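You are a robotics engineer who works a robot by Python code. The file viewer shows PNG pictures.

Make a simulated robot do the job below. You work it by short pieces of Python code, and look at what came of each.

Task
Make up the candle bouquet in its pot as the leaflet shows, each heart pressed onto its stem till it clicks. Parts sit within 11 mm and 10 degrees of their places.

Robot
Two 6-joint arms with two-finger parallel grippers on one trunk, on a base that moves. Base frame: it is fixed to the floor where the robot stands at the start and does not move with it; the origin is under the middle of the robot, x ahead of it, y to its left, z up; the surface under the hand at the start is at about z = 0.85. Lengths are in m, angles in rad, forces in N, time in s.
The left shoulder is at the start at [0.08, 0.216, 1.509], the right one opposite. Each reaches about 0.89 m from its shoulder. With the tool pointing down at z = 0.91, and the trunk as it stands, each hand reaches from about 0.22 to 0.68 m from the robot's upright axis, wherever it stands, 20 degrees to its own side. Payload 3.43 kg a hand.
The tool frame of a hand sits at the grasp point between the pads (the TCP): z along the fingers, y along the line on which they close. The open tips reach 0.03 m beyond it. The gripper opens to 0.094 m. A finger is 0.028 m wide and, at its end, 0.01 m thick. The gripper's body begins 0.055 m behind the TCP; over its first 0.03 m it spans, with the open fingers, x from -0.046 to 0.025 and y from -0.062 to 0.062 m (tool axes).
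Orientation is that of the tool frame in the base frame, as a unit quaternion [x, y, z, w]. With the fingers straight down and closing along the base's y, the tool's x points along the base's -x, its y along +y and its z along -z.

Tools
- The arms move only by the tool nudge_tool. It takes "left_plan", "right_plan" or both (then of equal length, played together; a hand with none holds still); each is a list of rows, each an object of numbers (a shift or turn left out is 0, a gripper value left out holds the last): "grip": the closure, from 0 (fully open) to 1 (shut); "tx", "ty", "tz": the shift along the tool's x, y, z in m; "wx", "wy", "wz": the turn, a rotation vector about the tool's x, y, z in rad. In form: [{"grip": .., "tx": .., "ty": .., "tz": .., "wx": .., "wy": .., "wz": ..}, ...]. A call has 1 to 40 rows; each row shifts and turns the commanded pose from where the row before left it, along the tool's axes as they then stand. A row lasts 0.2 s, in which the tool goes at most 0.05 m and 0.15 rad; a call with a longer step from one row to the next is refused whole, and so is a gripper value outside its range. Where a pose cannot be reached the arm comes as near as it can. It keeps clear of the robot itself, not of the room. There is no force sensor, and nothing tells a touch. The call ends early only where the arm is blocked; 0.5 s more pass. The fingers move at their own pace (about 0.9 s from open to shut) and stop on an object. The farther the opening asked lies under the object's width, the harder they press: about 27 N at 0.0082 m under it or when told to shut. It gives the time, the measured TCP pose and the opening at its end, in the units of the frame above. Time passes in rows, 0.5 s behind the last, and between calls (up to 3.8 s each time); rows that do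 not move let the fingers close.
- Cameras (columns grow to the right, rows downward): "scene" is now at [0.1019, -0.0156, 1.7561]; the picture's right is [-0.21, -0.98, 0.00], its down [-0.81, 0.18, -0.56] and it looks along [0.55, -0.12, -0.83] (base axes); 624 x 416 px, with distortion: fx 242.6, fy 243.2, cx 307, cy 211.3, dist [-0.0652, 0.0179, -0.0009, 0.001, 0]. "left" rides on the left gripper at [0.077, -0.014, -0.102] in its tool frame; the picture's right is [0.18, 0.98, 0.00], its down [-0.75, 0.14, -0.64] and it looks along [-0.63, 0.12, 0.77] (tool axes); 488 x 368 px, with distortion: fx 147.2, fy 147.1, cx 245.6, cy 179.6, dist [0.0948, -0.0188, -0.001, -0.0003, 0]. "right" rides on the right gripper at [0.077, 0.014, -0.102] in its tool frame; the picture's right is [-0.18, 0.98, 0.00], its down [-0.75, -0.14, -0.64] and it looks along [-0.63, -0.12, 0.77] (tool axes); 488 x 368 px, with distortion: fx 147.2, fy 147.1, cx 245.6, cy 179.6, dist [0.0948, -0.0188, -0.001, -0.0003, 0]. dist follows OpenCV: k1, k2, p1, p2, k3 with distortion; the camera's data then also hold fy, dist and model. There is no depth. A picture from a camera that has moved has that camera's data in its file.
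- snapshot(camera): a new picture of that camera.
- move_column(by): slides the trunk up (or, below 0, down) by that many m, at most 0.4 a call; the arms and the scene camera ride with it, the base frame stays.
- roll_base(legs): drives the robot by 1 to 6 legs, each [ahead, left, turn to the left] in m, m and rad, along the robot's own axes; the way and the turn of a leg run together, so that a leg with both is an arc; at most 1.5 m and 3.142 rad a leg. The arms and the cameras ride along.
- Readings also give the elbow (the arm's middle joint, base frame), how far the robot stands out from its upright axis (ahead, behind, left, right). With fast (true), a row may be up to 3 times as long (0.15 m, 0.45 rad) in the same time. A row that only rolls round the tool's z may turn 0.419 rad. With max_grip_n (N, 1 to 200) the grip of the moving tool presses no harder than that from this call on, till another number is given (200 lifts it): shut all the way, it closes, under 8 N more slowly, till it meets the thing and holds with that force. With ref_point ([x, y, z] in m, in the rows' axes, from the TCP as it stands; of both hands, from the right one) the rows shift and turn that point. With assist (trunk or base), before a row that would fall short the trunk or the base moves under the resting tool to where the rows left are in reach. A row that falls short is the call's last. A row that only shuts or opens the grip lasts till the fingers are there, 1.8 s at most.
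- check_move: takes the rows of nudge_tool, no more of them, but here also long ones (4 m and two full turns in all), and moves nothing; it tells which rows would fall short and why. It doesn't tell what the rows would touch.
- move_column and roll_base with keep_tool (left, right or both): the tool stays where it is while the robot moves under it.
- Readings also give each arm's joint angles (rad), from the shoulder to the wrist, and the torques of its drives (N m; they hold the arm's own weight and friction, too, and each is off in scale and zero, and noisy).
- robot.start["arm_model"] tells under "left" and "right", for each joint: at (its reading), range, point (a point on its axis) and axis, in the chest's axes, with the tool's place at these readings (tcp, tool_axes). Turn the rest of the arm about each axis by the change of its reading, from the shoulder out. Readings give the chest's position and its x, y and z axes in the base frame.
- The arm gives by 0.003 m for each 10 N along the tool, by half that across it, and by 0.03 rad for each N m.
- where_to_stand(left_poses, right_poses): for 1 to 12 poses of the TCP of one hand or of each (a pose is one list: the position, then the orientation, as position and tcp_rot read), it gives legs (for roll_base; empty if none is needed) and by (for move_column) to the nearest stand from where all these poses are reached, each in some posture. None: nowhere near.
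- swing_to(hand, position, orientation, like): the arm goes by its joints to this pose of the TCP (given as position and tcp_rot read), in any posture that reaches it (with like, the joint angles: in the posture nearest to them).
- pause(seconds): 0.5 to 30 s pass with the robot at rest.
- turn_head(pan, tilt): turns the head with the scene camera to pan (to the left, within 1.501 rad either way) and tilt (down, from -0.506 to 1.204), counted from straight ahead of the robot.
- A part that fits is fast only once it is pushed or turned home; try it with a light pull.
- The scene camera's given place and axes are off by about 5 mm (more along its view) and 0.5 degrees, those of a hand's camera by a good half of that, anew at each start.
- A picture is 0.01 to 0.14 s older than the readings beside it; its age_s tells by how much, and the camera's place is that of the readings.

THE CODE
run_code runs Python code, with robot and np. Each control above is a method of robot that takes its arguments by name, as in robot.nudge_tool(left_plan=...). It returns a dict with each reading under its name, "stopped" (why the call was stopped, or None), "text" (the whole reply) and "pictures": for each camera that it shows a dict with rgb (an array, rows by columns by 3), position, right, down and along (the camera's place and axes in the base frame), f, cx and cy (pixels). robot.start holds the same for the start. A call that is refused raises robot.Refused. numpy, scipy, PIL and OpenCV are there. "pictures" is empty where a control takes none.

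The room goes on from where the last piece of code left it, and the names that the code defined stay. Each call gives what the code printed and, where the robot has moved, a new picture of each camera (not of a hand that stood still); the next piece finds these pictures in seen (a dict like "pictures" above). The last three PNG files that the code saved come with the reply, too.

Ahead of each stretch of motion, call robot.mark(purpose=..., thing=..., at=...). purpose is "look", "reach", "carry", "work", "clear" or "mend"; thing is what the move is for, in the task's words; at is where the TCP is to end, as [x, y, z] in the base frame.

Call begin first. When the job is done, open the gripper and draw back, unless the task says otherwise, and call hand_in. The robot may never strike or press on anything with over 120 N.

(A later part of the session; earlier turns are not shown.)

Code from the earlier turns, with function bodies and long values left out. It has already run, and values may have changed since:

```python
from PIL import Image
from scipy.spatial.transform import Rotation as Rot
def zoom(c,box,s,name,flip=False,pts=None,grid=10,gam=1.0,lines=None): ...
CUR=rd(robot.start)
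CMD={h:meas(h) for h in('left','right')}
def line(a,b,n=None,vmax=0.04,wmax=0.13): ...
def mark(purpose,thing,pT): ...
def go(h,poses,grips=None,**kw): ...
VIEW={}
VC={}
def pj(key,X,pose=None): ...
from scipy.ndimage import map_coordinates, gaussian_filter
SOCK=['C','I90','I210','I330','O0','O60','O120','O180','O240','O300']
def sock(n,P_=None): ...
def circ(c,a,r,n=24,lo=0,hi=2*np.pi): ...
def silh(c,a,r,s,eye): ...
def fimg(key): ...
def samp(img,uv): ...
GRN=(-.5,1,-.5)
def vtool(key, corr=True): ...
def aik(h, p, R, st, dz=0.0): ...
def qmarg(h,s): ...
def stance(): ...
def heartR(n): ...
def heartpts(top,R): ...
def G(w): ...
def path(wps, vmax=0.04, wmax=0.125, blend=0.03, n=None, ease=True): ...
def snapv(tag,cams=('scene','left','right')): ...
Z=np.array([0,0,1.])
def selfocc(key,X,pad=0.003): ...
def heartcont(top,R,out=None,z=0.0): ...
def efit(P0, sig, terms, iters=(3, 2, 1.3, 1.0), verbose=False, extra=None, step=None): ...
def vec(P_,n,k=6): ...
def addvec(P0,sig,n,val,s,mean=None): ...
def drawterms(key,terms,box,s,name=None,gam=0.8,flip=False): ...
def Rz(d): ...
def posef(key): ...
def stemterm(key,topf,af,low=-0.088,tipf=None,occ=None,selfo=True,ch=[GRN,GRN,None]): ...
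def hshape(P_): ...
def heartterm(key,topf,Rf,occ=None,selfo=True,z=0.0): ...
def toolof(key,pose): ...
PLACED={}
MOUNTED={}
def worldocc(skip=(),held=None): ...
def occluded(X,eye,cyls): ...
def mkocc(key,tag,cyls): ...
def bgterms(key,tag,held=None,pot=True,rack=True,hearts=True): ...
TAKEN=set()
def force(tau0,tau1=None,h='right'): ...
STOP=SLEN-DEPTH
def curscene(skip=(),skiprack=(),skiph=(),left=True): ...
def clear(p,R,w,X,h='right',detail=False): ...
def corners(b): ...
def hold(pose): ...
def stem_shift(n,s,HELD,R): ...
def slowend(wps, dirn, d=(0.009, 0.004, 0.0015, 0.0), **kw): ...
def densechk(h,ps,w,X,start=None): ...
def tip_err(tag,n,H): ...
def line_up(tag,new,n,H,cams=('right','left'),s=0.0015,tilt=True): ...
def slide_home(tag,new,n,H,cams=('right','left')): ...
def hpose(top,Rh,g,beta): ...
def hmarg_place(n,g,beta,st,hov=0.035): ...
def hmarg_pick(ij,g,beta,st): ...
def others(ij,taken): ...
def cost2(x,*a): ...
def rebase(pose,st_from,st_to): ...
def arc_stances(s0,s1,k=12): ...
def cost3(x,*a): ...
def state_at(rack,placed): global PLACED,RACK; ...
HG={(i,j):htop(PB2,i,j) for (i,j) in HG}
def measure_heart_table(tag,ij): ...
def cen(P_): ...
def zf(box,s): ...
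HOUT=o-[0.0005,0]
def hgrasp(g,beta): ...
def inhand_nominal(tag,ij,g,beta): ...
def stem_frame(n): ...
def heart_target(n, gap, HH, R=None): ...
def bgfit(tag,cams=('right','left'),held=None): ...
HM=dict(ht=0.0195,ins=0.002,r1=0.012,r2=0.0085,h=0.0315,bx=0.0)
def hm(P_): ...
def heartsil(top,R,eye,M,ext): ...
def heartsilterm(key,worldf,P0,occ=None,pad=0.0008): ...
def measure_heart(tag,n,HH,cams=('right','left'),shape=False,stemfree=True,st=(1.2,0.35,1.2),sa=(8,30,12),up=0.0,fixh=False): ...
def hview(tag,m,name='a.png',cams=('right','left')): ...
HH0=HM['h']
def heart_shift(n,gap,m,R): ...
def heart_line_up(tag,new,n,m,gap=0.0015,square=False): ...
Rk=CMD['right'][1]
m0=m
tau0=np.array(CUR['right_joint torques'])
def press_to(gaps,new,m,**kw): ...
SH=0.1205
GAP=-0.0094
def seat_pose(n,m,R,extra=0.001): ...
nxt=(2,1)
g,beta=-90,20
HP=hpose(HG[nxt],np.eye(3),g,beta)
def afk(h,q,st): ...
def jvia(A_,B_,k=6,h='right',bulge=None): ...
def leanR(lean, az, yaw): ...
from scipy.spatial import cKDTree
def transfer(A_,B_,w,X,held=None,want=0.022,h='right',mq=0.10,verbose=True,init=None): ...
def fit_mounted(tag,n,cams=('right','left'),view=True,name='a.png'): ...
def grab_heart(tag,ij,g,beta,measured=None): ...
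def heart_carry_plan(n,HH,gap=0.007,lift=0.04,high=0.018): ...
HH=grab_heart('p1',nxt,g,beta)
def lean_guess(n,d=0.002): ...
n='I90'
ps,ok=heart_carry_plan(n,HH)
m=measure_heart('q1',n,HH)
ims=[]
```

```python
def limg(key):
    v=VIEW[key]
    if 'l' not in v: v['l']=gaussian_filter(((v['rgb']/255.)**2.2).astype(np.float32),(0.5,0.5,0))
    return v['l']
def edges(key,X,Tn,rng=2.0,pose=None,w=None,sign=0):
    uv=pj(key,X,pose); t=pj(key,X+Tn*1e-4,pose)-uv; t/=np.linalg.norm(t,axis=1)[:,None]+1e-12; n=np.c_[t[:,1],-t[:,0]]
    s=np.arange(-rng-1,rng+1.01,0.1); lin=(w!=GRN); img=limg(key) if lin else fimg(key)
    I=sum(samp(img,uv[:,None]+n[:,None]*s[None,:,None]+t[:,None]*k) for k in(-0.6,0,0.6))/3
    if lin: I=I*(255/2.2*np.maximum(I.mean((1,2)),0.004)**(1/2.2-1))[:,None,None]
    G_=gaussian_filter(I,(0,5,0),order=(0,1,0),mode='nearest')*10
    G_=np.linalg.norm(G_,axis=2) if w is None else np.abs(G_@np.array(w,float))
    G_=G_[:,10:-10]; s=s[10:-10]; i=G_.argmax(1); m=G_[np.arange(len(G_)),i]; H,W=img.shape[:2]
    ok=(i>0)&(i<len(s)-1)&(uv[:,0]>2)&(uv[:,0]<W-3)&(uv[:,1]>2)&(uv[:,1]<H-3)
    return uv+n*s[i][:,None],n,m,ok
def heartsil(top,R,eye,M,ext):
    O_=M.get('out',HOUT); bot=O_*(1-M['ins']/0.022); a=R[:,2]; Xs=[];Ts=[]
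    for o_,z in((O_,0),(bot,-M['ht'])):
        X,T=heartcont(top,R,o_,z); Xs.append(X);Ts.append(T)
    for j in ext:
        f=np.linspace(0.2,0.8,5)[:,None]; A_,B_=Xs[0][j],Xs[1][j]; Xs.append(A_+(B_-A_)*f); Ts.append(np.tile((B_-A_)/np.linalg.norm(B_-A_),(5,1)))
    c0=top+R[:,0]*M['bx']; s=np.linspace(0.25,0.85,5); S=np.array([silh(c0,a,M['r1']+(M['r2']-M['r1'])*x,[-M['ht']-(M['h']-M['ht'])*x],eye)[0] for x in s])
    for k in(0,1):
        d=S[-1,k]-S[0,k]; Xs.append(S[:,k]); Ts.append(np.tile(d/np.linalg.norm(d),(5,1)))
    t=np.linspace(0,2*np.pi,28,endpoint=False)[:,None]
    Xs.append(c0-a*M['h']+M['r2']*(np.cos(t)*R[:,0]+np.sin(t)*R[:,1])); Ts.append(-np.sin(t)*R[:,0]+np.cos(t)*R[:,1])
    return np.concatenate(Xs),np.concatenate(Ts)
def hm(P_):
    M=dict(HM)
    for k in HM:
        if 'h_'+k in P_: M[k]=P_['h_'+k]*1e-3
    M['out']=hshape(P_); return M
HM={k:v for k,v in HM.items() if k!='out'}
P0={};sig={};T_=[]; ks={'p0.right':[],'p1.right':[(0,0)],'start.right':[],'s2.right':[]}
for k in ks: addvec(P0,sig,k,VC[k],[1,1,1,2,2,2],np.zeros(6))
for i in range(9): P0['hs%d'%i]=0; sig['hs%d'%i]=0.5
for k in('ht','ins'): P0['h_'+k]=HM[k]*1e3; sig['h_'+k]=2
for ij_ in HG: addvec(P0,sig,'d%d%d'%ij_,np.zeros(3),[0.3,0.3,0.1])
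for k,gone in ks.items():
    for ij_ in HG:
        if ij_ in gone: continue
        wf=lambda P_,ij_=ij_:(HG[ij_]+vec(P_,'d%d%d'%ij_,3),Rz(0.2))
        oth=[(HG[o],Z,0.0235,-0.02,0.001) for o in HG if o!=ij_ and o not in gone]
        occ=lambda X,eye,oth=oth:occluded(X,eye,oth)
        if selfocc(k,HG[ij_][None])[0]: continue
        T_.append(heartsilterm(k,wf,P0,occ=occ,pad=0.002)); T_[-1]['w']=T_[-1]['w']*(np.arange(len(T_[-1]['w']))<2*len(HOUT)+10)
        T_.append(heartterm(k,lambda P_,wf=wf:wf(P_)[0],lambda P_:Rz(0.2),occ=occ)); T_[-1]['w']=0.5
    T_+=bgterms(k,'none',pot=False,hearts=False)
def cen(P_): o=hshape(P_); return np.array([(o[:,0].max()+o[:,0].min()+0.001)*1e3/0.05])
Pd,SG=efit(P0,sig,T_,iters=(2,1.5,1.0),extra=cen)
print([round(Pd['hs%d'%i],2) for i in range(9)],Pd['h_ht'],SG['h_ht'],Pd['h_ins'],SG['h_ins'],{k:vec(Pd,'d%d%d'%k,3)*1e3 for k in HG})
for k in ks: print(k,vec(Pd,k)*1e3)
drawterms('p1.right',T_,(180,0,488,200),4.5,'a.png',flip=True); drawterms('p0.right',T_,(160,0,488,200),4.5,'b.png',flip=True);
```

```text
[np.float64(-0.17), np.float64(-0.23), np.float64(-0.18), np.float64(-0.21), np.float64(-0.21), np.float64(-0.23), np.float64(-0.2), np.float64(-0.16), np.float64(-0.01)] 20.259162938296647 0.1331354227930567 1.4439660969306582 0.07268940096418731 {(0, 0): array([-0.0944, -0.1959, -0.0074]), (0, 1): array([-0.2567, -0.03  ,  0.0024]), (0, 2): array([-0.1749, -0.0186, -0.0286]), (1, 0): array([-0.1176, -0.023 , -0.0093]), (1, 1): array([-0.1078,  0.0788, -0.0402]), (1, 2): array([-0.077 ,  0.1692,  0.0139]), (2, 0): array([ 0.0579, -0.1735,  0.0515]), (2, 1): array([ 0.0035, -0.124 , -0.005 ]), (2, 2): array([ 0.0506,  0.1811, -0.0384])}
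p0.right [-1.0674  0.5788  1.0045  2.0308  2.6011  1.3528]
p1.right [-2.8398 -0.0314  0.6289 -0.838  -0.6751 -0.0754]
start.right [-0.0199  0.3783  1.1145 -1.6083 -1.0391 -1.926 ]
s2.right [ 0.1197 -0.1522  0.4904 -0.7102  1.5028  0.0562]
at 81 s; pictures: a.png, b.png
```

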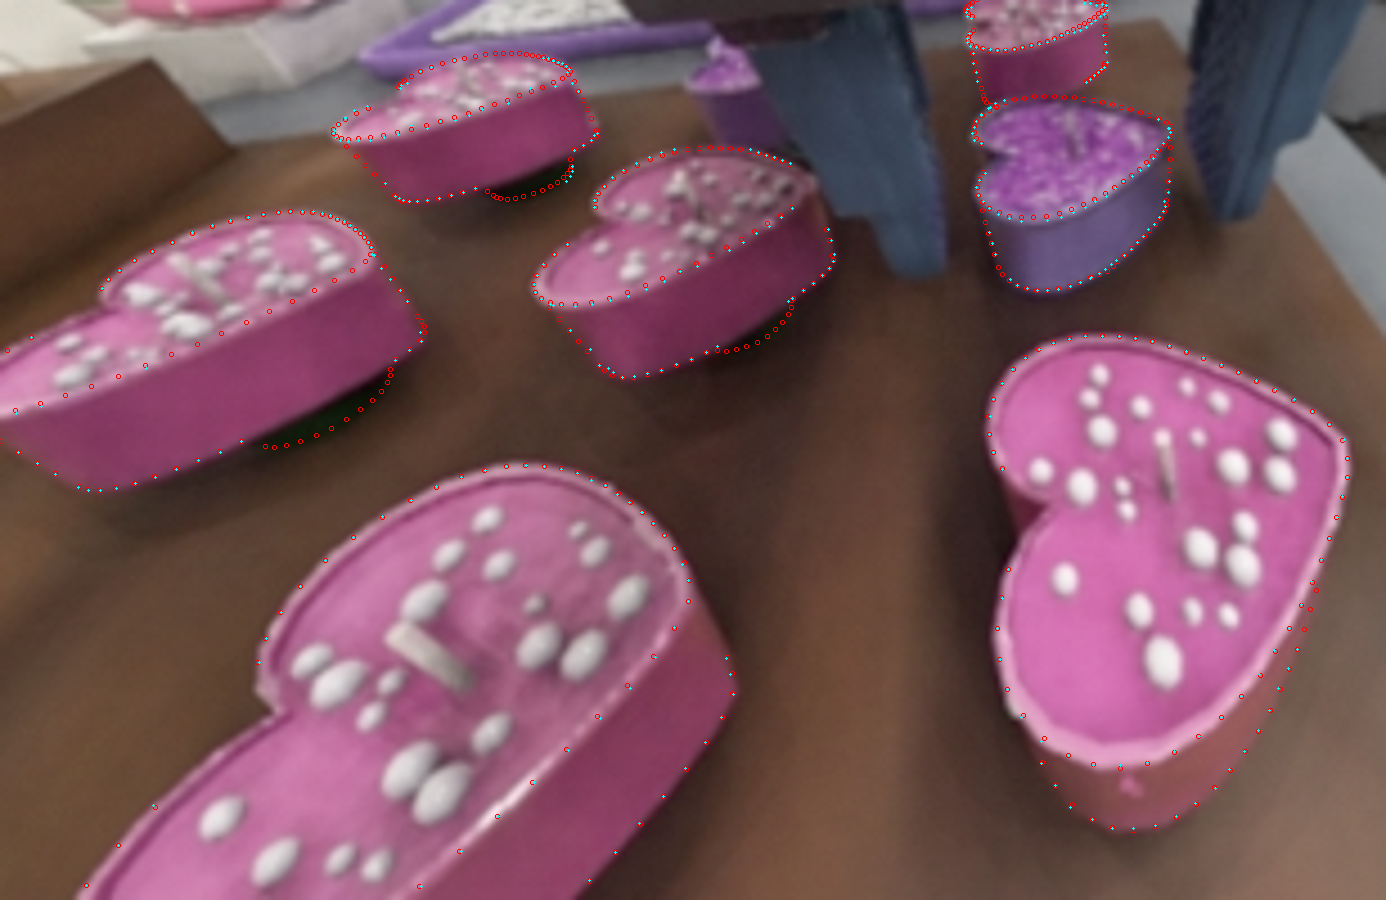

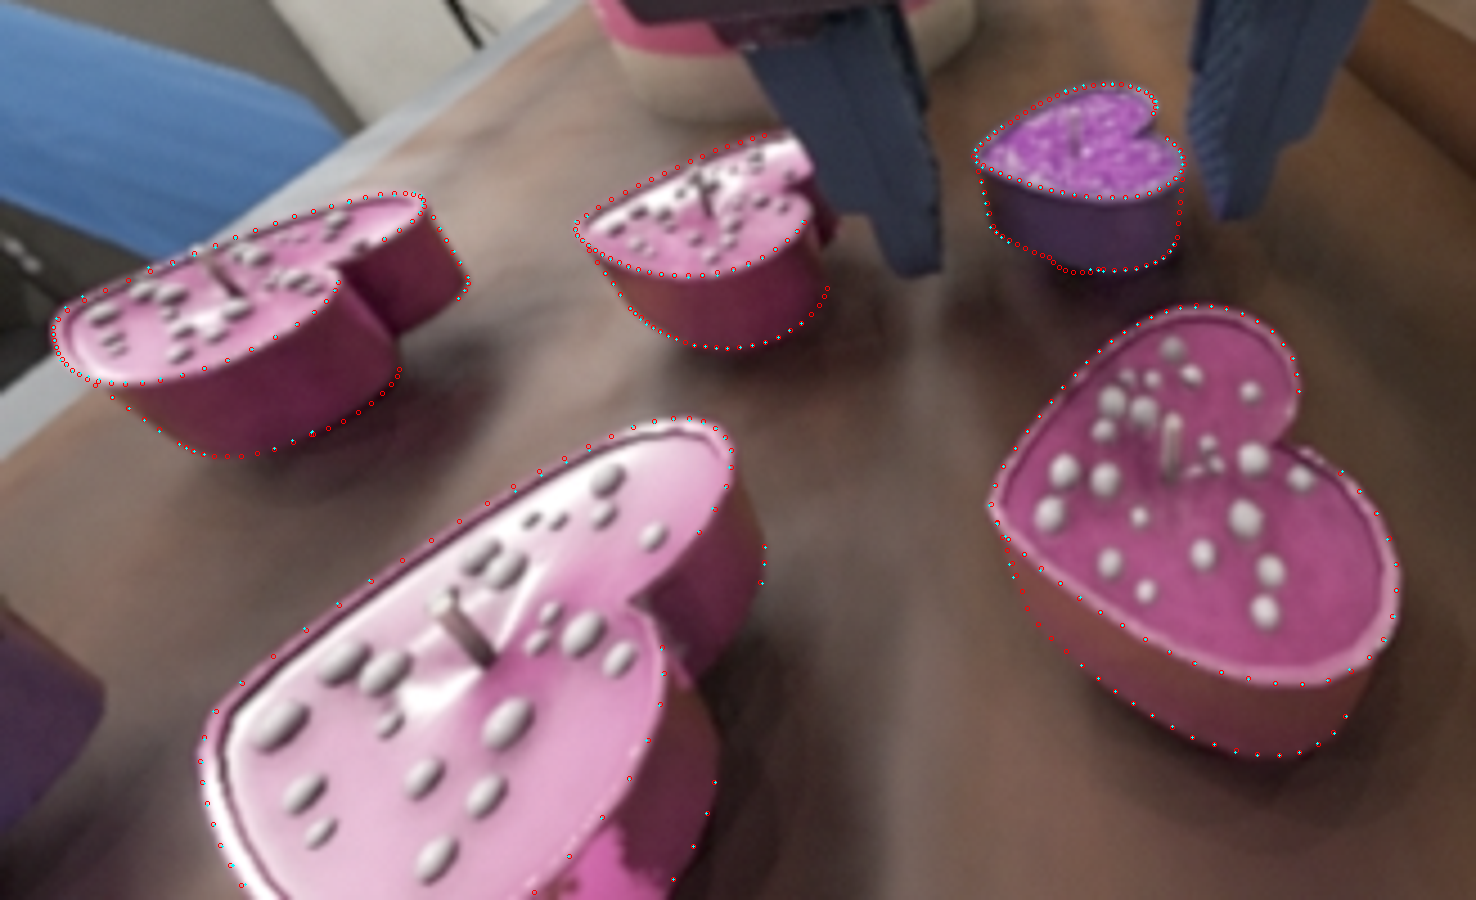

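```python
HOUT=hshape(Pd); HM.update(ht=Pd['h_ht']*1e-3,ins=Pd['h_ins']*1e-3,h=0.0318,r2=0.009)
sv=(dict(PLACED),dict(MOUNTED),set(TAKEN)); MOUNTED.clear(); TAKEN.discard((2,1)); lean_guess('I210')
H0=inhand_nominal('p0',(0,0),90,20)
mq=measure_heart('q0','I210',H0,shape=True,st=(0.8,0.35,0.8),sa=(8,12,12))
for k in('h','r1','r2'): HM[k]=mq['M'][k]
HH0=HM['h']
ms=measure_heart('s0d','I210',H0,st=(0.8,0.35,0.8),sa=(8,12,12))
ms2=measure_heart('s0a','I210',H0,st=(0.8,0.35,0.8),sa=(8,12,12))
PLACED.clear(); PLACED.update(sv[0]); MOUNTED.update(sv[1]); TAKEN.update(sv[2])
m=measure_heart('q1',n,HH,st=(0.8,0.35,0.8),sa=(8,12,12)); hview('q1',m)
```

```text
q0 gap 10.8 lateral [0.8413 2.6718 0.3009] tilt [0.7587 0.8018 0.149 ] yaw 0.4 | heart top s 142.2 stem top s 99.5 stem lean mm [-1.2302 -1.6961 -0.2353]
   dk [-0.1049  0.1883  0.0469] dw [-0.1114  0.1644 -0.5178] n stem [57, 59] heart [48, 50] med [np.float64(0.1), np.float64(0.13), np.float64(0.11), np.float64(0.2)]
{'ht': (np.float64(20.2), np.float64(0.38)), 'ins': (np.float64(1.6), np.float64(0.22)), 'r1': (np.float64(13.13), np.float64(0.86)), 'r2': (np.float64(8.98), np.float64(0.26)), 'h': (np.float64(31.89), np.float64(0.38)), 'bx': (np.float64(-0.05), np.float64(0.46))}
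s0d gap -10.3 lateral [ 0.021  -0.1036 -0.0048] tilt [0.3699 0.0256 0.0437] yaw 0.3 | heart top s 120.5 stem top s 99.0 stem lean mm [-1.1604 -0.8661 -0.1766]
   dk [-0.3241  0.2081  0.2178] dw [-0.1321  0.4289 -0.4432] n stem [44, 49] heart [48, 51] med [np.float64(0.12), np.float64(0.19), np.float64(0.11), np.float64(0.29)]
s0a gap -8.4 lateral [ 0.3027 -0.0992  0.0281] tilt [0.9794 0.8445 0.1828] yaw 0.1 | heart top s 123.1 stem top s 99.6 stem lean mm [-1.4484 -2.0767 -0.2819]
   dk [-0.3565  0.1948  0.3634] dw [-0.1155  0.2119 -0.2069] n stem [43, 50] heart [44, 55] med [np.float64(0.11), np.float64(0.17), np.float64(0.1), np.float64(0.36)]
q1 gap 7.2 lateral [-0.6132  0.3472 -0.0429] tilt [-0.1905 -0.3304  0.0453] yaw -0.8 | heart top s 138.4 stem top s 99.3 stem lean mm [ 1.1058  1.5743 -0.1929]
   dk [ 0.414   0.3841 -0.8582] dw [-0.1083 -0.5198  0.3912] n stem [56, 63] heart [40, 51] med [np.float64(0.23), np.float64(0.12), np.float64(0.12), np.float64(0.21)]
at 81 s; pictures: a.png
```

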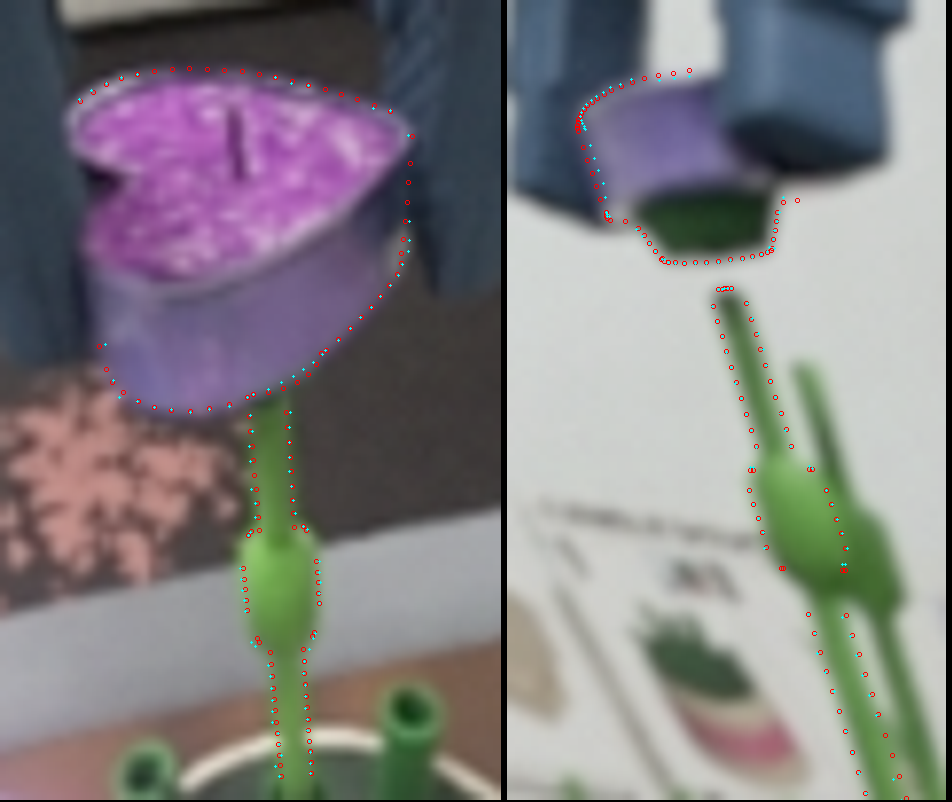

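```python
GAP=-0.0103; HM['bx']=-0.0001
HKW=dict(st=(0.6,0.3,0.6),sa=(6,10,8))
def heart_enter(tag,new,n,m,to=-0.004):
    global m0,Rk,tau0
    PLACED[n]=m['stem']; CMD['right']=vtool(tag+'.right'); Rk=CMD['right'][1]; m0=m; tau0=np.array(CUR['right_joint torques'])
    gs=[g_ for g_ in(0.005,0.002) if g_<m['gap']-0.001]+[min(0.0,m['gap']),-0.002,to]
    go('right',[heart_shift(n,g_,m,Rk) for g_ in gs]); F=force(tau0); print('axial %.1f'%(F@m['stem'][1]))
    snapv(new,('right','left')); return measure_heart(new,n,m['H'],**HKW)
def heart_press(tag,new,n,m,over=0.008):
    global m0,Rk,tau0
    PLACED[n]=m['stem']; CMD['right']=vtool(tag+'.right'); Rk=CMD['right'][1]; m0=m
    go('right',[heart_shift(n,g_,m,Rk) for g_ in(-0.008,GAP-0.001,GAP-over*0.6,GAP-over)]); F=force(tau0); print('F',F,'axial %.1f'%(F@m['stem'][1]))
    snapv(new,('right','left')); return measure_heart(new,n,m['H'],**HKW)
def heart_pull(new,n,m):
    go('right',[heart_shift(n,GAP+g_,m0,Rk) for g_ in(-0.003,0.001,0.004)])
    snapv(new,('right','left')); return measure_heart(new,n,m['H'],stemfree=3.0,up=0.003,**HKW)
mark('work','second purple heart',heart_shift(n,GAP,m,CMD['right'][1])[0])
m=heart_enter('q1','r1',n,m); hview('r1',m)
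```

```text
right meas [0.6006 0.3224 1.1361] err mm [ 2.1246 -2.8646 -0.9258] rot err deg [-0.0914 -0.076   0.1314] w 0.0419 q [-0.607, 0.85, 0.0, 0.963, 0.108, -1.63, -0.543] chest z 1.508
axial -0.5
r1 gap -4.3 lateral [-0.3106 -0.1831  0.0261] tilt [-0.2231  0.0885 -0.0091] yaw -1.0 | heart top s 127.1 stem top s 99.5 stem lean mm [ 1.6637  0.9985 -0.1219]
   dk [ 0.0089  0.1344 -0.1155] dw [-0.0321  0.0493  0.1583] n stem [49, 58] heart [39, 50] med [np.float64(0.19), np.float64(0.15), np.float64(0.23), np.float64(0.19)]
at 82 s; pictures: scene, right, a.png
```

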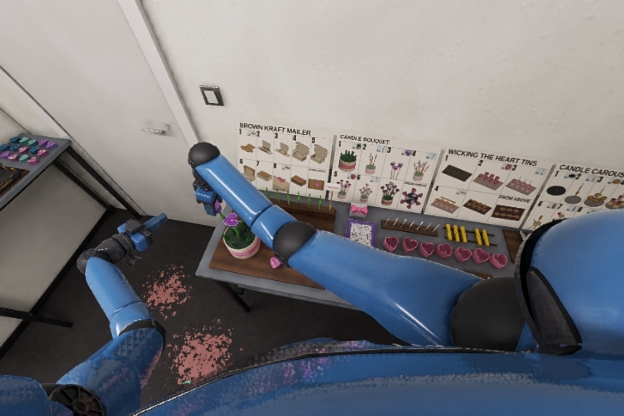

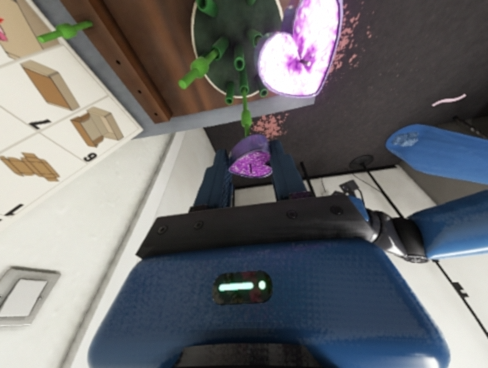

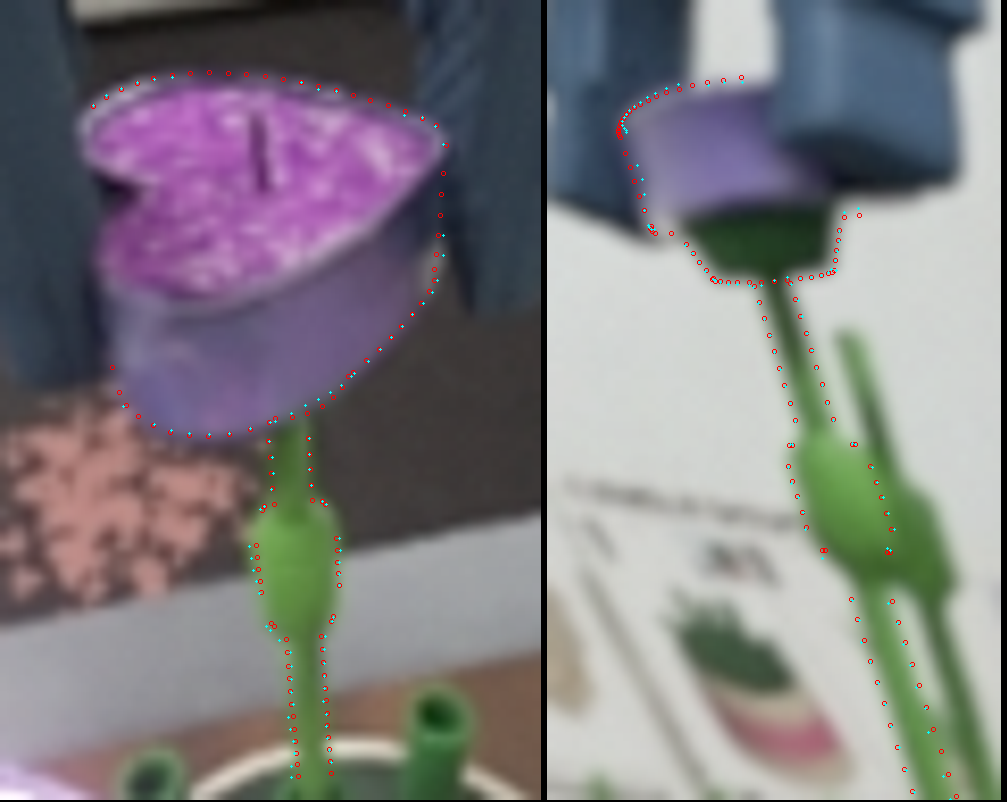

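```python
m=heart_press('r1','s1a',n,m)
if m['gap']<GAP+0.0012:
    m=heart_pull('s1b',n,m); hview('s1b',m)
```

```text
right meas [0.5992 0.3233 1.1303] err mm [0.0647 0.2943 7.2658] rot err deg [ 0.4336 -0.3699  0.1084] w 0.0419 q [-0.606, 0.845, 0.0, 0.949, 0.112, -1.604, -0.546] chest z 1.5082
F [  0.9643  -0.0905 -18.7167] axial -18.6
s1a gap -10.2 lateral [-0.3369  0.3351 -0.0412] tilt [-0.1286 -0.4993  0.065 ] yaw -1.1 | heart top s 120.8 stem top s 99.1 stem lean mm [ 1.3057  1.2971 -0.1588]
   dk [ 0.1174  0.0145 -0.0733] dw [-0.0234 -0.163   0.1441] n stem [43, 52] heart [39, 50] med [np.float64(0.16), np.float64(0.17), np.float64(0.16), np.float64(0.21)]
right meas [0.5996 0.3239 1.133 ] err mm [ 0.371  -0.6899 -1.9383] rot err deg [-0.0563 -0.0559  0.0798] w 0.0419 q [-0.607, 0.85, 0.0, 0.951, 0.11, -1.62, -0.543] chest z 1.5077
s1b gap -10.2 lateral [-0.5134  0.6004 -0.0718] tilt [-0.2656 -0.1217  0.0193] yaw -1.2 | heart top s 122.5 stem top s 100.8 stem lean mm [ 2.1248  1.4213 -0.1737]
   dk [-0.0334 -0.0065 -0.0101] dw [-0.0212  0.0522  0.1092] n stem [42, 54] heart [38, 46] med [np.float64(0.13), np.float64(0.19), np.float64(0.21), np.float64(0.23)]
at 84 s; pictures: scene, right, a.png
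```

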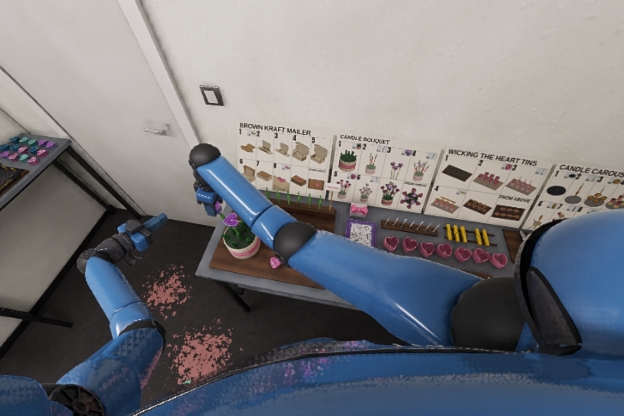

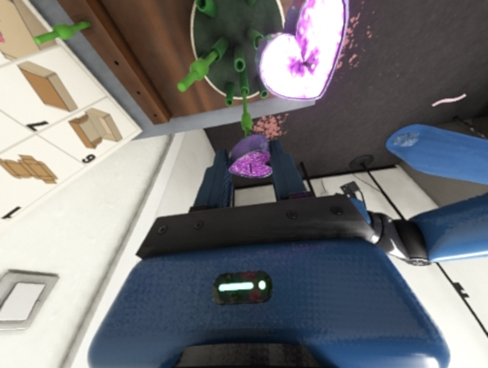

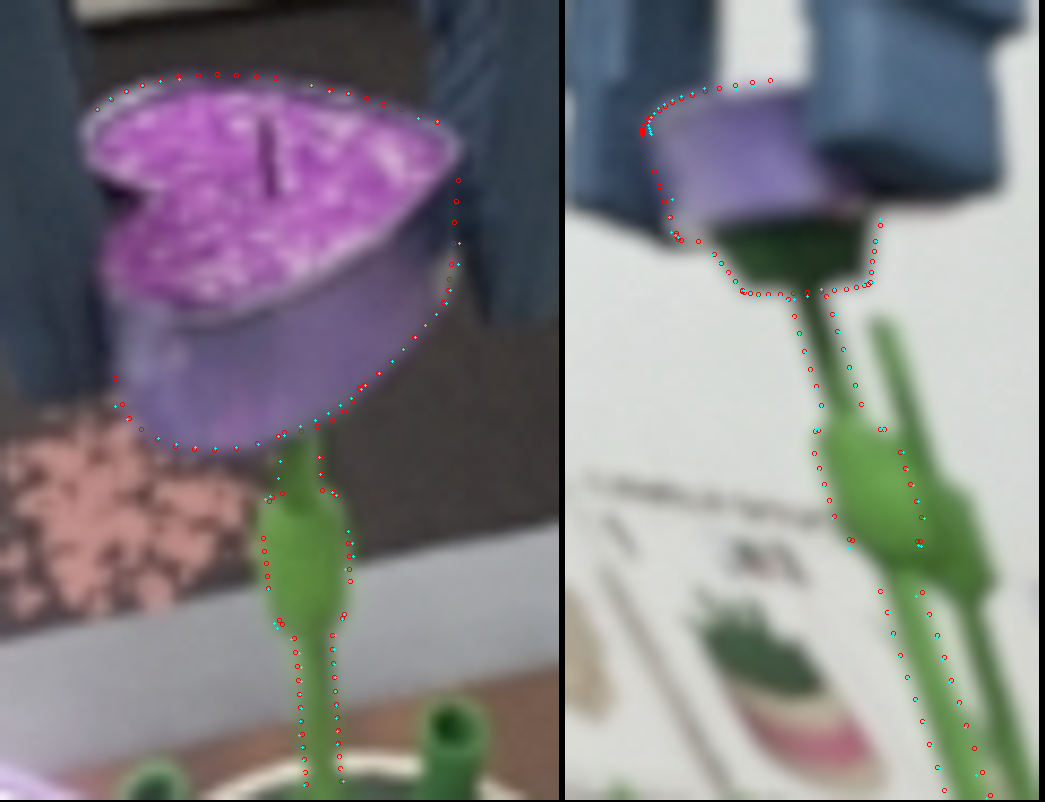

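```python
MOUNTED[n]=(m0['stem'][0]+m0['stem'][1]*(GAP+HM['h']),stem_frame(n)[1]); st=stance()
for g_,b_ in((90,0),(90,10),(90,15),(90,20),(-90,10),(-90,20)):
    c,a=sock('I330'); p,R=hpose(c+a*SH,heartR('I330'),g_,b_)
    print(g_,b_,'place',[round(qmarg('right',aik('right',p+a*s,R,st)),2) for s in(-0.008,0.017,0.035)],aik('right',p,R,st) and aik('right',p,R,st)[0].round(2),'clr',round(clear(p,R,0.059,curscene(skip=['I330']))*1e3),'pick',round(hmarg_pick((1,2),g_,b_,st),2))
```

```text
90 0 place [np.float64(0.24), np.float64(0.17), np.float64(0.13)] [-0.5   0.88  0.    0.89  0.12 -1.79 -1.69] clr 21 pick 0.47
90 10 place [np.float64(0.24), np.float64(0.19), np.float64(0.14)] [-0.44  0.91  0.    0.81  0.3  -1.78 -1.72] clr 19 pick 0.55
90 15 place [np.float64(0.18), np.float64(0.2), np.float64(0.15)] [-0.41  0.93  0.    0.75  0.38 -1.76 -1.75] clr 18 pick 0.59
90 20 place [np.float64(0.12), np.float64(0.18), np.float64(0.17)] [-0.39  0.96  0.    0.68  0.46 -1.74 -1.78] clr 18 pick 0.63
-90 10 place [np.float64(0.23), np.float64(0.17), np.float64(0.13)] [-0.56  0.86  0.    0.94 -0.05 -1.79  1.47] clr 23 pick 0.39
-90 20 place [np.float64(0.25), np.float64(0.18), np.float64(0.14)] [-0.63  0.85  0.    0.94 -0.23 -1.78  1.5 ] clr 21 pick 0.33
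at 84 s; pictures: none, as the robot has not moved
```

```python
def heart_release(tag,n,m,thing):
    # from the pulled state: back down onto the seat, then open
    th,Rh=m['world']; c,a0=sock(n); up=(th-c)@a0-SH; CMD['right']=vtool(tag+'.right'); p,R=CMD['right']; a=m['stem'][1]
    seat=(p-a*(up+0.0015),R); MOUNTED[n]=(th-a*up,Rh); PLACED[n]=(m['stem'][0]-a*up,a); return seat
def to_heart_plan(seat,ij,g,beta,back=0.04,w=0.059):
    HP=hpose(HG[ij],Rz(0.2),g,beta); X=curscene()
    A_=(seat[0]-seat[1][:,2]*back,seat[1]); B_=(HP[0]-HP[1][:,2]*0.045,HP[1])
    ps=slowend([seat]+transfer(A_,B_,w,X)+[HP],-HP[1][:,2],d=(0.008,0.003,0.0),blend=0.015,wmax=0.14)
    e=densechk('right',ps,w,X,seat); return ps,HP,(e[2:-5,1].min()>0.010 and e[:,0].min()>0.03 and e[:,1].min()>0.003)
def do_release(seat,new,n,thing):
    mark('work',thing,seat[0]); mid=((CMD['right'][0]+seat[0])/2,seat[1])
    go('right',[mid,seat,hold(seat)],[None,None,G(0.059)]); snapv(new,('right','left')); fit_mounted(new,n)
seat=heart_release('s1b',n,m,'second purple heart'); nxt=(1,2); g,beta=90,15
ps,HP,ok=to_heart_plan(seat,nxt,g,beta); assert ok
do_release(seat,'u1',n,'second purple heart')
e=densechk('right',ps,0.059,curscene(),seat); assert e[:,1].min()>0.003
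mark('reach','third purple heart',HP[0])
go('right',ps)
snapv('p2',('right','left'))
top,Rh,T_=measure_heart_table('p2',nxt); print('wanted',(HG[nxt]-HP[0])@HP[1]*1e3)
```

```text
transfer cost 0.43 worst 0.02 ends [0.279 0.016] [0.444 0.024]
right 17 rows; clr [ 7  4 23 19 21 35 60 67 90 73 57 36 17  8  8  8  8] 
  marg [0.34 0.25 0.22 0.2  0.2  0.21 0.23 0.25 0.28 0.31 0.34 0.38 0.43 0.49 0.54 0.57 0.58]
right meas [0.6013 0.3228 1.1299] err mm [ 2.1571 -2.0835  1.1866] rot err deg [0.1266 0.0084 0.189 ] w 0.0585 q [-0.604, 0.843, 0.0, 0.958, 0.112, -1.616, -0.546] chest z 1.5078
u1 I90 top s 121.1 lean [ 0.2483  4.4793 -0.5499] yaw -2.6 +-1.0 tilt 1.6 [42, 44, 51, 63]
right 17 rows; clr [ 6  3 23 19 21 35 60 67 90 73 57 36 17  8  8  8  8] 
  marg [0.34 0.26 0.22 0.2  0.2  0.21 0.23 0.25 0.28 0.31 0.34 0.38 0.43 0.49 0.54 0.57 0.58]
right meas [ 0.6104 -0.0161  0.9056] err mm [ 2.393  -0.8867  1.9506] rot err deg [-0.1449  0.0972  0.6863] w 0.0585 q [-0.065, 0.073, 0.0, 1.473, 0.236, -1.435, -1.138] chest z 1.5078
p2 vc [-1.3945 -0.386   0.3472 -0.1462 -0.281  -0.9709] d [-0.3432  0.1942  0.0111] yaw -0.5 top in tool [-1.1708  1.9745 14.2047] n 39 med 0.23
wanted [-1.2941 -0.3    11.1704]
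at 89 s; pictures: scene, right, a.png
```

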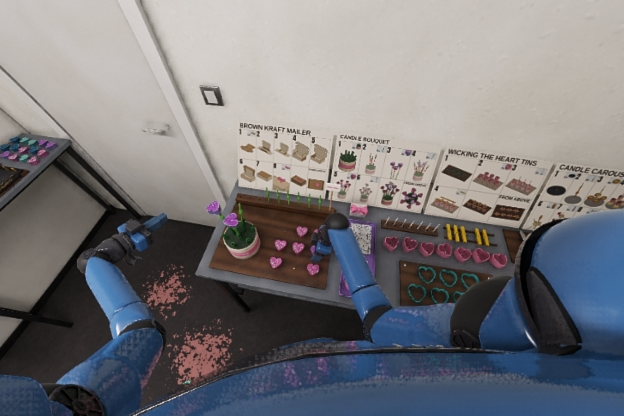

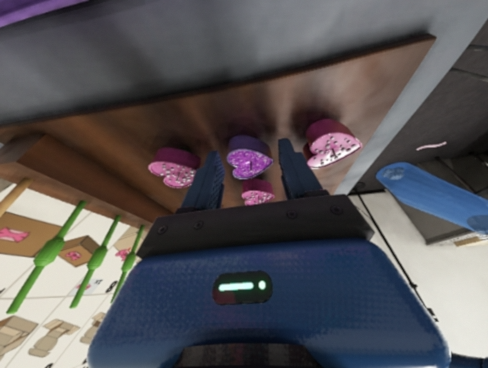

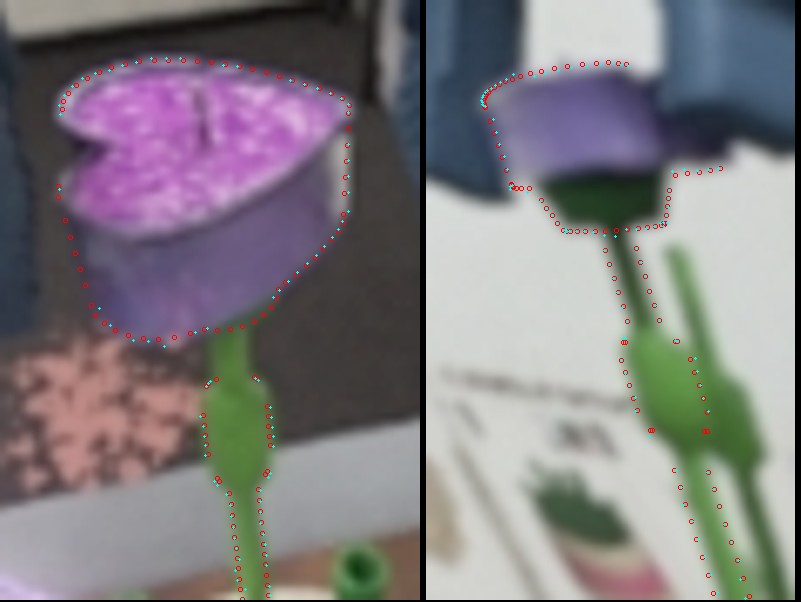

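```python
fit_mounted('p2','I90',cams=('left',),view=False)
mark('reach','third purple heart',HP[0])
HH=grab_heart('p2',nxt,g,beta)
n='I330'; ps,ok=heart_carry_plan(n,HH); assert ok
mark('carry','third purple heart',heart_target(n,GAP,HH)[0])
go('right',ps)
snapv('q2',('right','left'))
m=measure_heart('q2',n,HH,st=(0.8,0.35,0.8),sa=(8,12,12)); hview('q2',m)
```

```text
p2 I90 top s 121.5 lean [ 1.9217  2.9991 -0.3675] yaw -4.3 +-2.2 tilt 1.9 [48, 74]
right meas [ 0.6087 -0.0166  0.9047] err mm [ 0.6771 -1.4661  1.0506] rot err deg [-0.091   0.3215 -0.2773] w 0.0418 q [-0.066, 0.072, 0.0, 1.466, 0.237, -1.422, -1.124] chest z 1.5078
vc [-0.5829 -0.3058  2.034   0.2503  1.9427 -1.3114] held [-1.2755 -0.3    10.8719] w 0.0418
transfer cost 0.32 worst 0.01 ends [0.463 0.029] [0.161 0.026]
right 17 rows; clr [21 21 33 46 55 75 83 84 61 39 25 26 29 27 26 25 25] 
  marg [0.54 0.44 0.39 0.35 0.3  0.26 0.23 0.2  0.17 0.15 0.14 0.15 0.16 0.18 0.19 0.2  0.2 ]
  heart [28 25 25 31 45 71 87 85 62 40 21 18 19 14 12 10  9]
right meas [0.6433 0.2554 1.1462] err mm [ 0.8993 -1.1083 -1.0894] rot err deg [ 0.1228  0.032  -0.6876] w 0.0418 q [-0.398, 0.937, 0.0, 0.785, 0.403, -1.803, -1.733] chest z 1.5078
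q2 gap 6.1 lateral [-2.5571  2.5803  0.6191] tilt [-2.0189  1.5694  0.4459] yaw -0.4 | heart top s 136.2 stem top s 98.0 stem lean mm [ 4.776  -3.4153 -0.7173]
   dk [ 1.5117 -0.0621  1.    ] dw [-0.151   0.6787  0.0862] n stem [56, 56] heart [25, 16] med [np.float64(0.14), np.float64(0.11), np.float64(0.24), np.float64(0.3)]
at 94 s; pictures: scene, right, a.png
```

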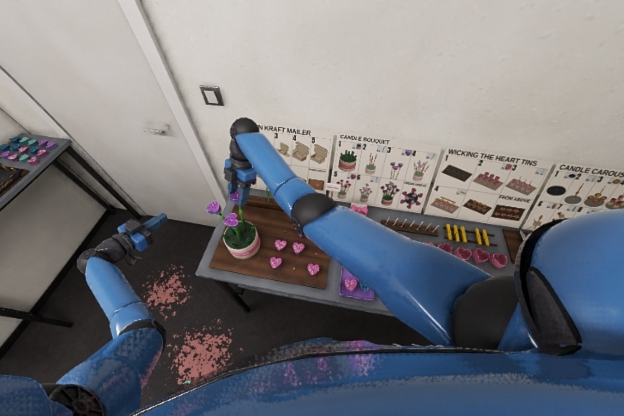

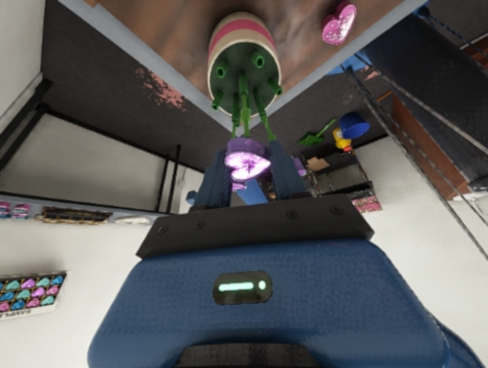

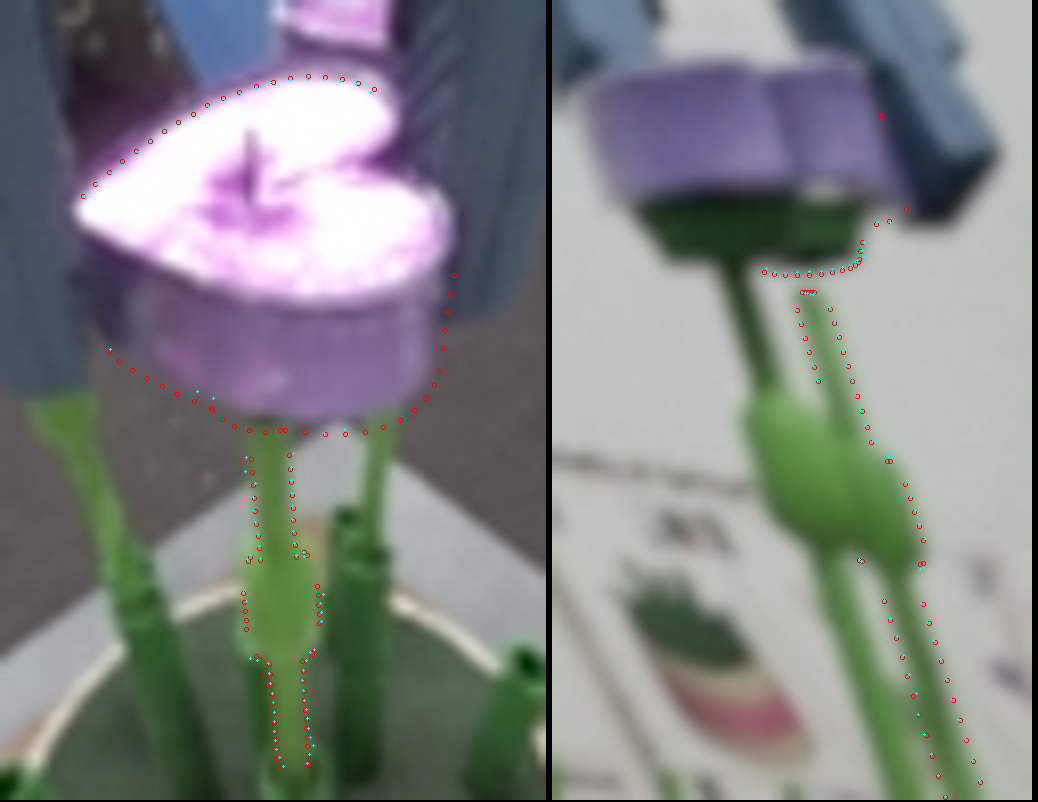

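```python
def refine_inhand(key,HH,name=None):
    P0={};sig={}; addvec(P0,sig,'k',np.zeros(3),[0.6,0.3,0.6]); addvec(P0,sig,'w',np.zeros(3),[5,8,8]); p,R=vtool(key)
    ih=lambda P_:(HH['t']+vec(P_,'k',3),Rot.from_rotvec(vec(P_,'w',3)).as_matrix()@HH['R'])
    wf=lambda P_:(p+R@ih(P_)[0],R@ih(P_)[1]); T_=[heartsilterm(key,wf,P0)]
    Pd,_=efit(P0,sig,T_,iters=(1.3,1.0)); print(key,'dk',vec(Pd,'k',3)*1e3,'dw',np.degrees(vec(Pd,'w',3)),len(T_[0]['r']))
    if name: drawterms(key,T_,(215,120,290,195),9,name,flip=True)
    t,Ri=ih(Pd); return dict(t=t,R=Ri)
H2=refine_inhand('p2c.right',HH,'b.png')
def measure_heart2(tag,n,HH,cams=('right','left'),useheart=('left',),lean=(0.5,1.0),sz=0.25,up=0.0,st=(0.3,0.25,0.3),sa=(4,6,6),rng=(2.5,1.5,1.0),nominal=True):
    kr=tag+'.right'; P0={};sig={}; keys=[tag+'.'+c for c in cams]
    for k in keys: addvec(P0,sig,k,np.zeros(6),[1.,1.,1.,2,2,2],np.zeros(6))
    pr_=posef(kr)
    def inhand(P_): return HH['t']+vec(P_,'k',3),Rot.from_rotvec(vec(P_,'w',3)).as_matrix()@HH['R']
    def world(P_):
        p,R=toolof(kr,pr_(P_)); t,Rh=inhand(P_); return p+R@t,R@Rh
    c,a0=sock(n); b1=-heartR(n)[:,1]; b2=heartR(n)[:,0]
    if nominal: lean_guess(n,LEAN[n[0]])
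    t0,a1=PLACED[n]; t0=t0+a1*(0.0993-(t0-c)@a0)
    def stem(P_):
        a=a1+(b1*P_['b0']+b2*P_['b1'])*1e-3/(STOP+0.015); a/=np.linalg.norm(a); return t0-a1*(STOP+0.015)+b1*P_['b2']*1e-3+b2*P_['b3']*1e-3+a*(STOP+0.015+up+P_['b4']*1e-3),a
    p,R=vtool(kr); held=[(p+R@HH['t'],R@HH['R'][:,2],0.026,-0.021,0.002),(p+R@HH['t'],R@HH['R'][:,2],0.014,-0.034,0.002)]; T_=[]
    for k in keys: T_+=bgterms(k,tag,held)
    P0,_=efit(P0,sig,T_,iters=(3.5,2,1.3))
    for k in keys: VC[k]=vec(P0,k)
    addvec(P0,sig,'k',np.zeros(3),st); addvec(P0,sig,'w',np.zeros(3),sa); addvec(P0,sig,'b',np.zeros(5),[lean[0],lean[1],0.2,0.2,sz])
    th,Rh=world(P0); held=[(th,Rh[:,2],0.0235,-0.0205,0.001),(th,Rh[:,2],0.0115,-0.033,0.0)]; potcy=[(*sock(m),0.0065,-0.07,0.0) for m in SOCK]; S_=[];H_=[]
    for k in keys:
        S_.append(stemterm(k,lambda P_:stem(P_)[0],lambda P_:stem(P_)[1],low=-0.093,occ=mkocc(k,tag,worldocc([n])+potcy+held))); S_[-1]['w']=1.2
        H_.append(heartsilterm(k,world,P0,occ=mkocc(k,tag,worldocc([n]))))
        if VIEW[k]['cam'] not in useheart: H_[-1]['w']=1e-3
    Pd,SG=efit(P0,sig,T_+S_+H_,iters=rng)
    for k in keys: VC[k]=vec(Pd,k)
    t,Ri=inhand(Pd); ts,a=stem(Pd); th,Rh=world(Pd); boss=th-Rh[:,2]*HM['h']+Rh[:,0]*HM['bx']; d=boss-ts; gap=d@a; lat=d-gap*a; ln=ts-c
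    yaw=np.degrees(np.arctan2(Rh[:,0]@heartR(n)[:,1],Rh[:,0]@heartR(n)[:,0]))
    print(tag,'gap %.1f'%(gap*1e3),'off radial %.2f tang %.2f'%(lat@b1*1e3,lat@b2*1e3),'tilt %.1f'%np.degrees(np.arccos(min(1,a@Rh[:,2]))),'yaw %.1f'%yaw,'| heart s %.1f'%((th-c)@a0*1e3),'stem s %.1f'%((ts-c)@a0*1e3),'lean rad %.1f tang %.1f'%(ln@b1*1e3,ln@b2*1e3))
    print('   dk',vec(Pd,'k',3)*1e3,'dw',np.degrees(vec(Pd,'w',3)),'n',[len(t['r']) for t in S_+H_],'med',[float(np.median(np.abs(t['r'])).round(2)) if len(t['r']) else None for t in S_+H_],'vc',VC[kr]*1e3)
    return dict(H=dict(t=t,R=Ri),stem=(ts,a),gap=gap,lat=lat,T=T_+S_+H_,TT=S_+H_,P=Pd,world=(th,Rh))
LEAN={'I':0.002,'O':0.0025}
print(-heartR('I330')[:,1])
m=measure_heart2('q2',n,H2); hview('q2',m)
drawterms('q2.right',m['T'],(190,5,370,160),7,'c.png',flip=True,gam=0.6);
```

```text
p2c.right dk [-0.145   0.0051  0.0006] dw [ 0.0048 -0.0453  0.0281] 27
[ 0.8612 -0.4935 -0.1219]
q2 gap 5.8 off radial -2.05 tang 0.21 tilt 0.2 yaw -0.4 | heart s 136.8 stem s 99.1 lean rad 2.8 tang 0.3
   dk [-0.0558  0.0933  0.0167] dw [-0.0278 -0.0392  0.0115] n [44, 51, 23, 16] med [0.18, 0.14, 0.38, 0.14] vc [-1.6908  0.5183  2.4397 -0.4208  2.6106 -0.2438]
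at 94 s; pictures: b.png, a.png, c.png
```

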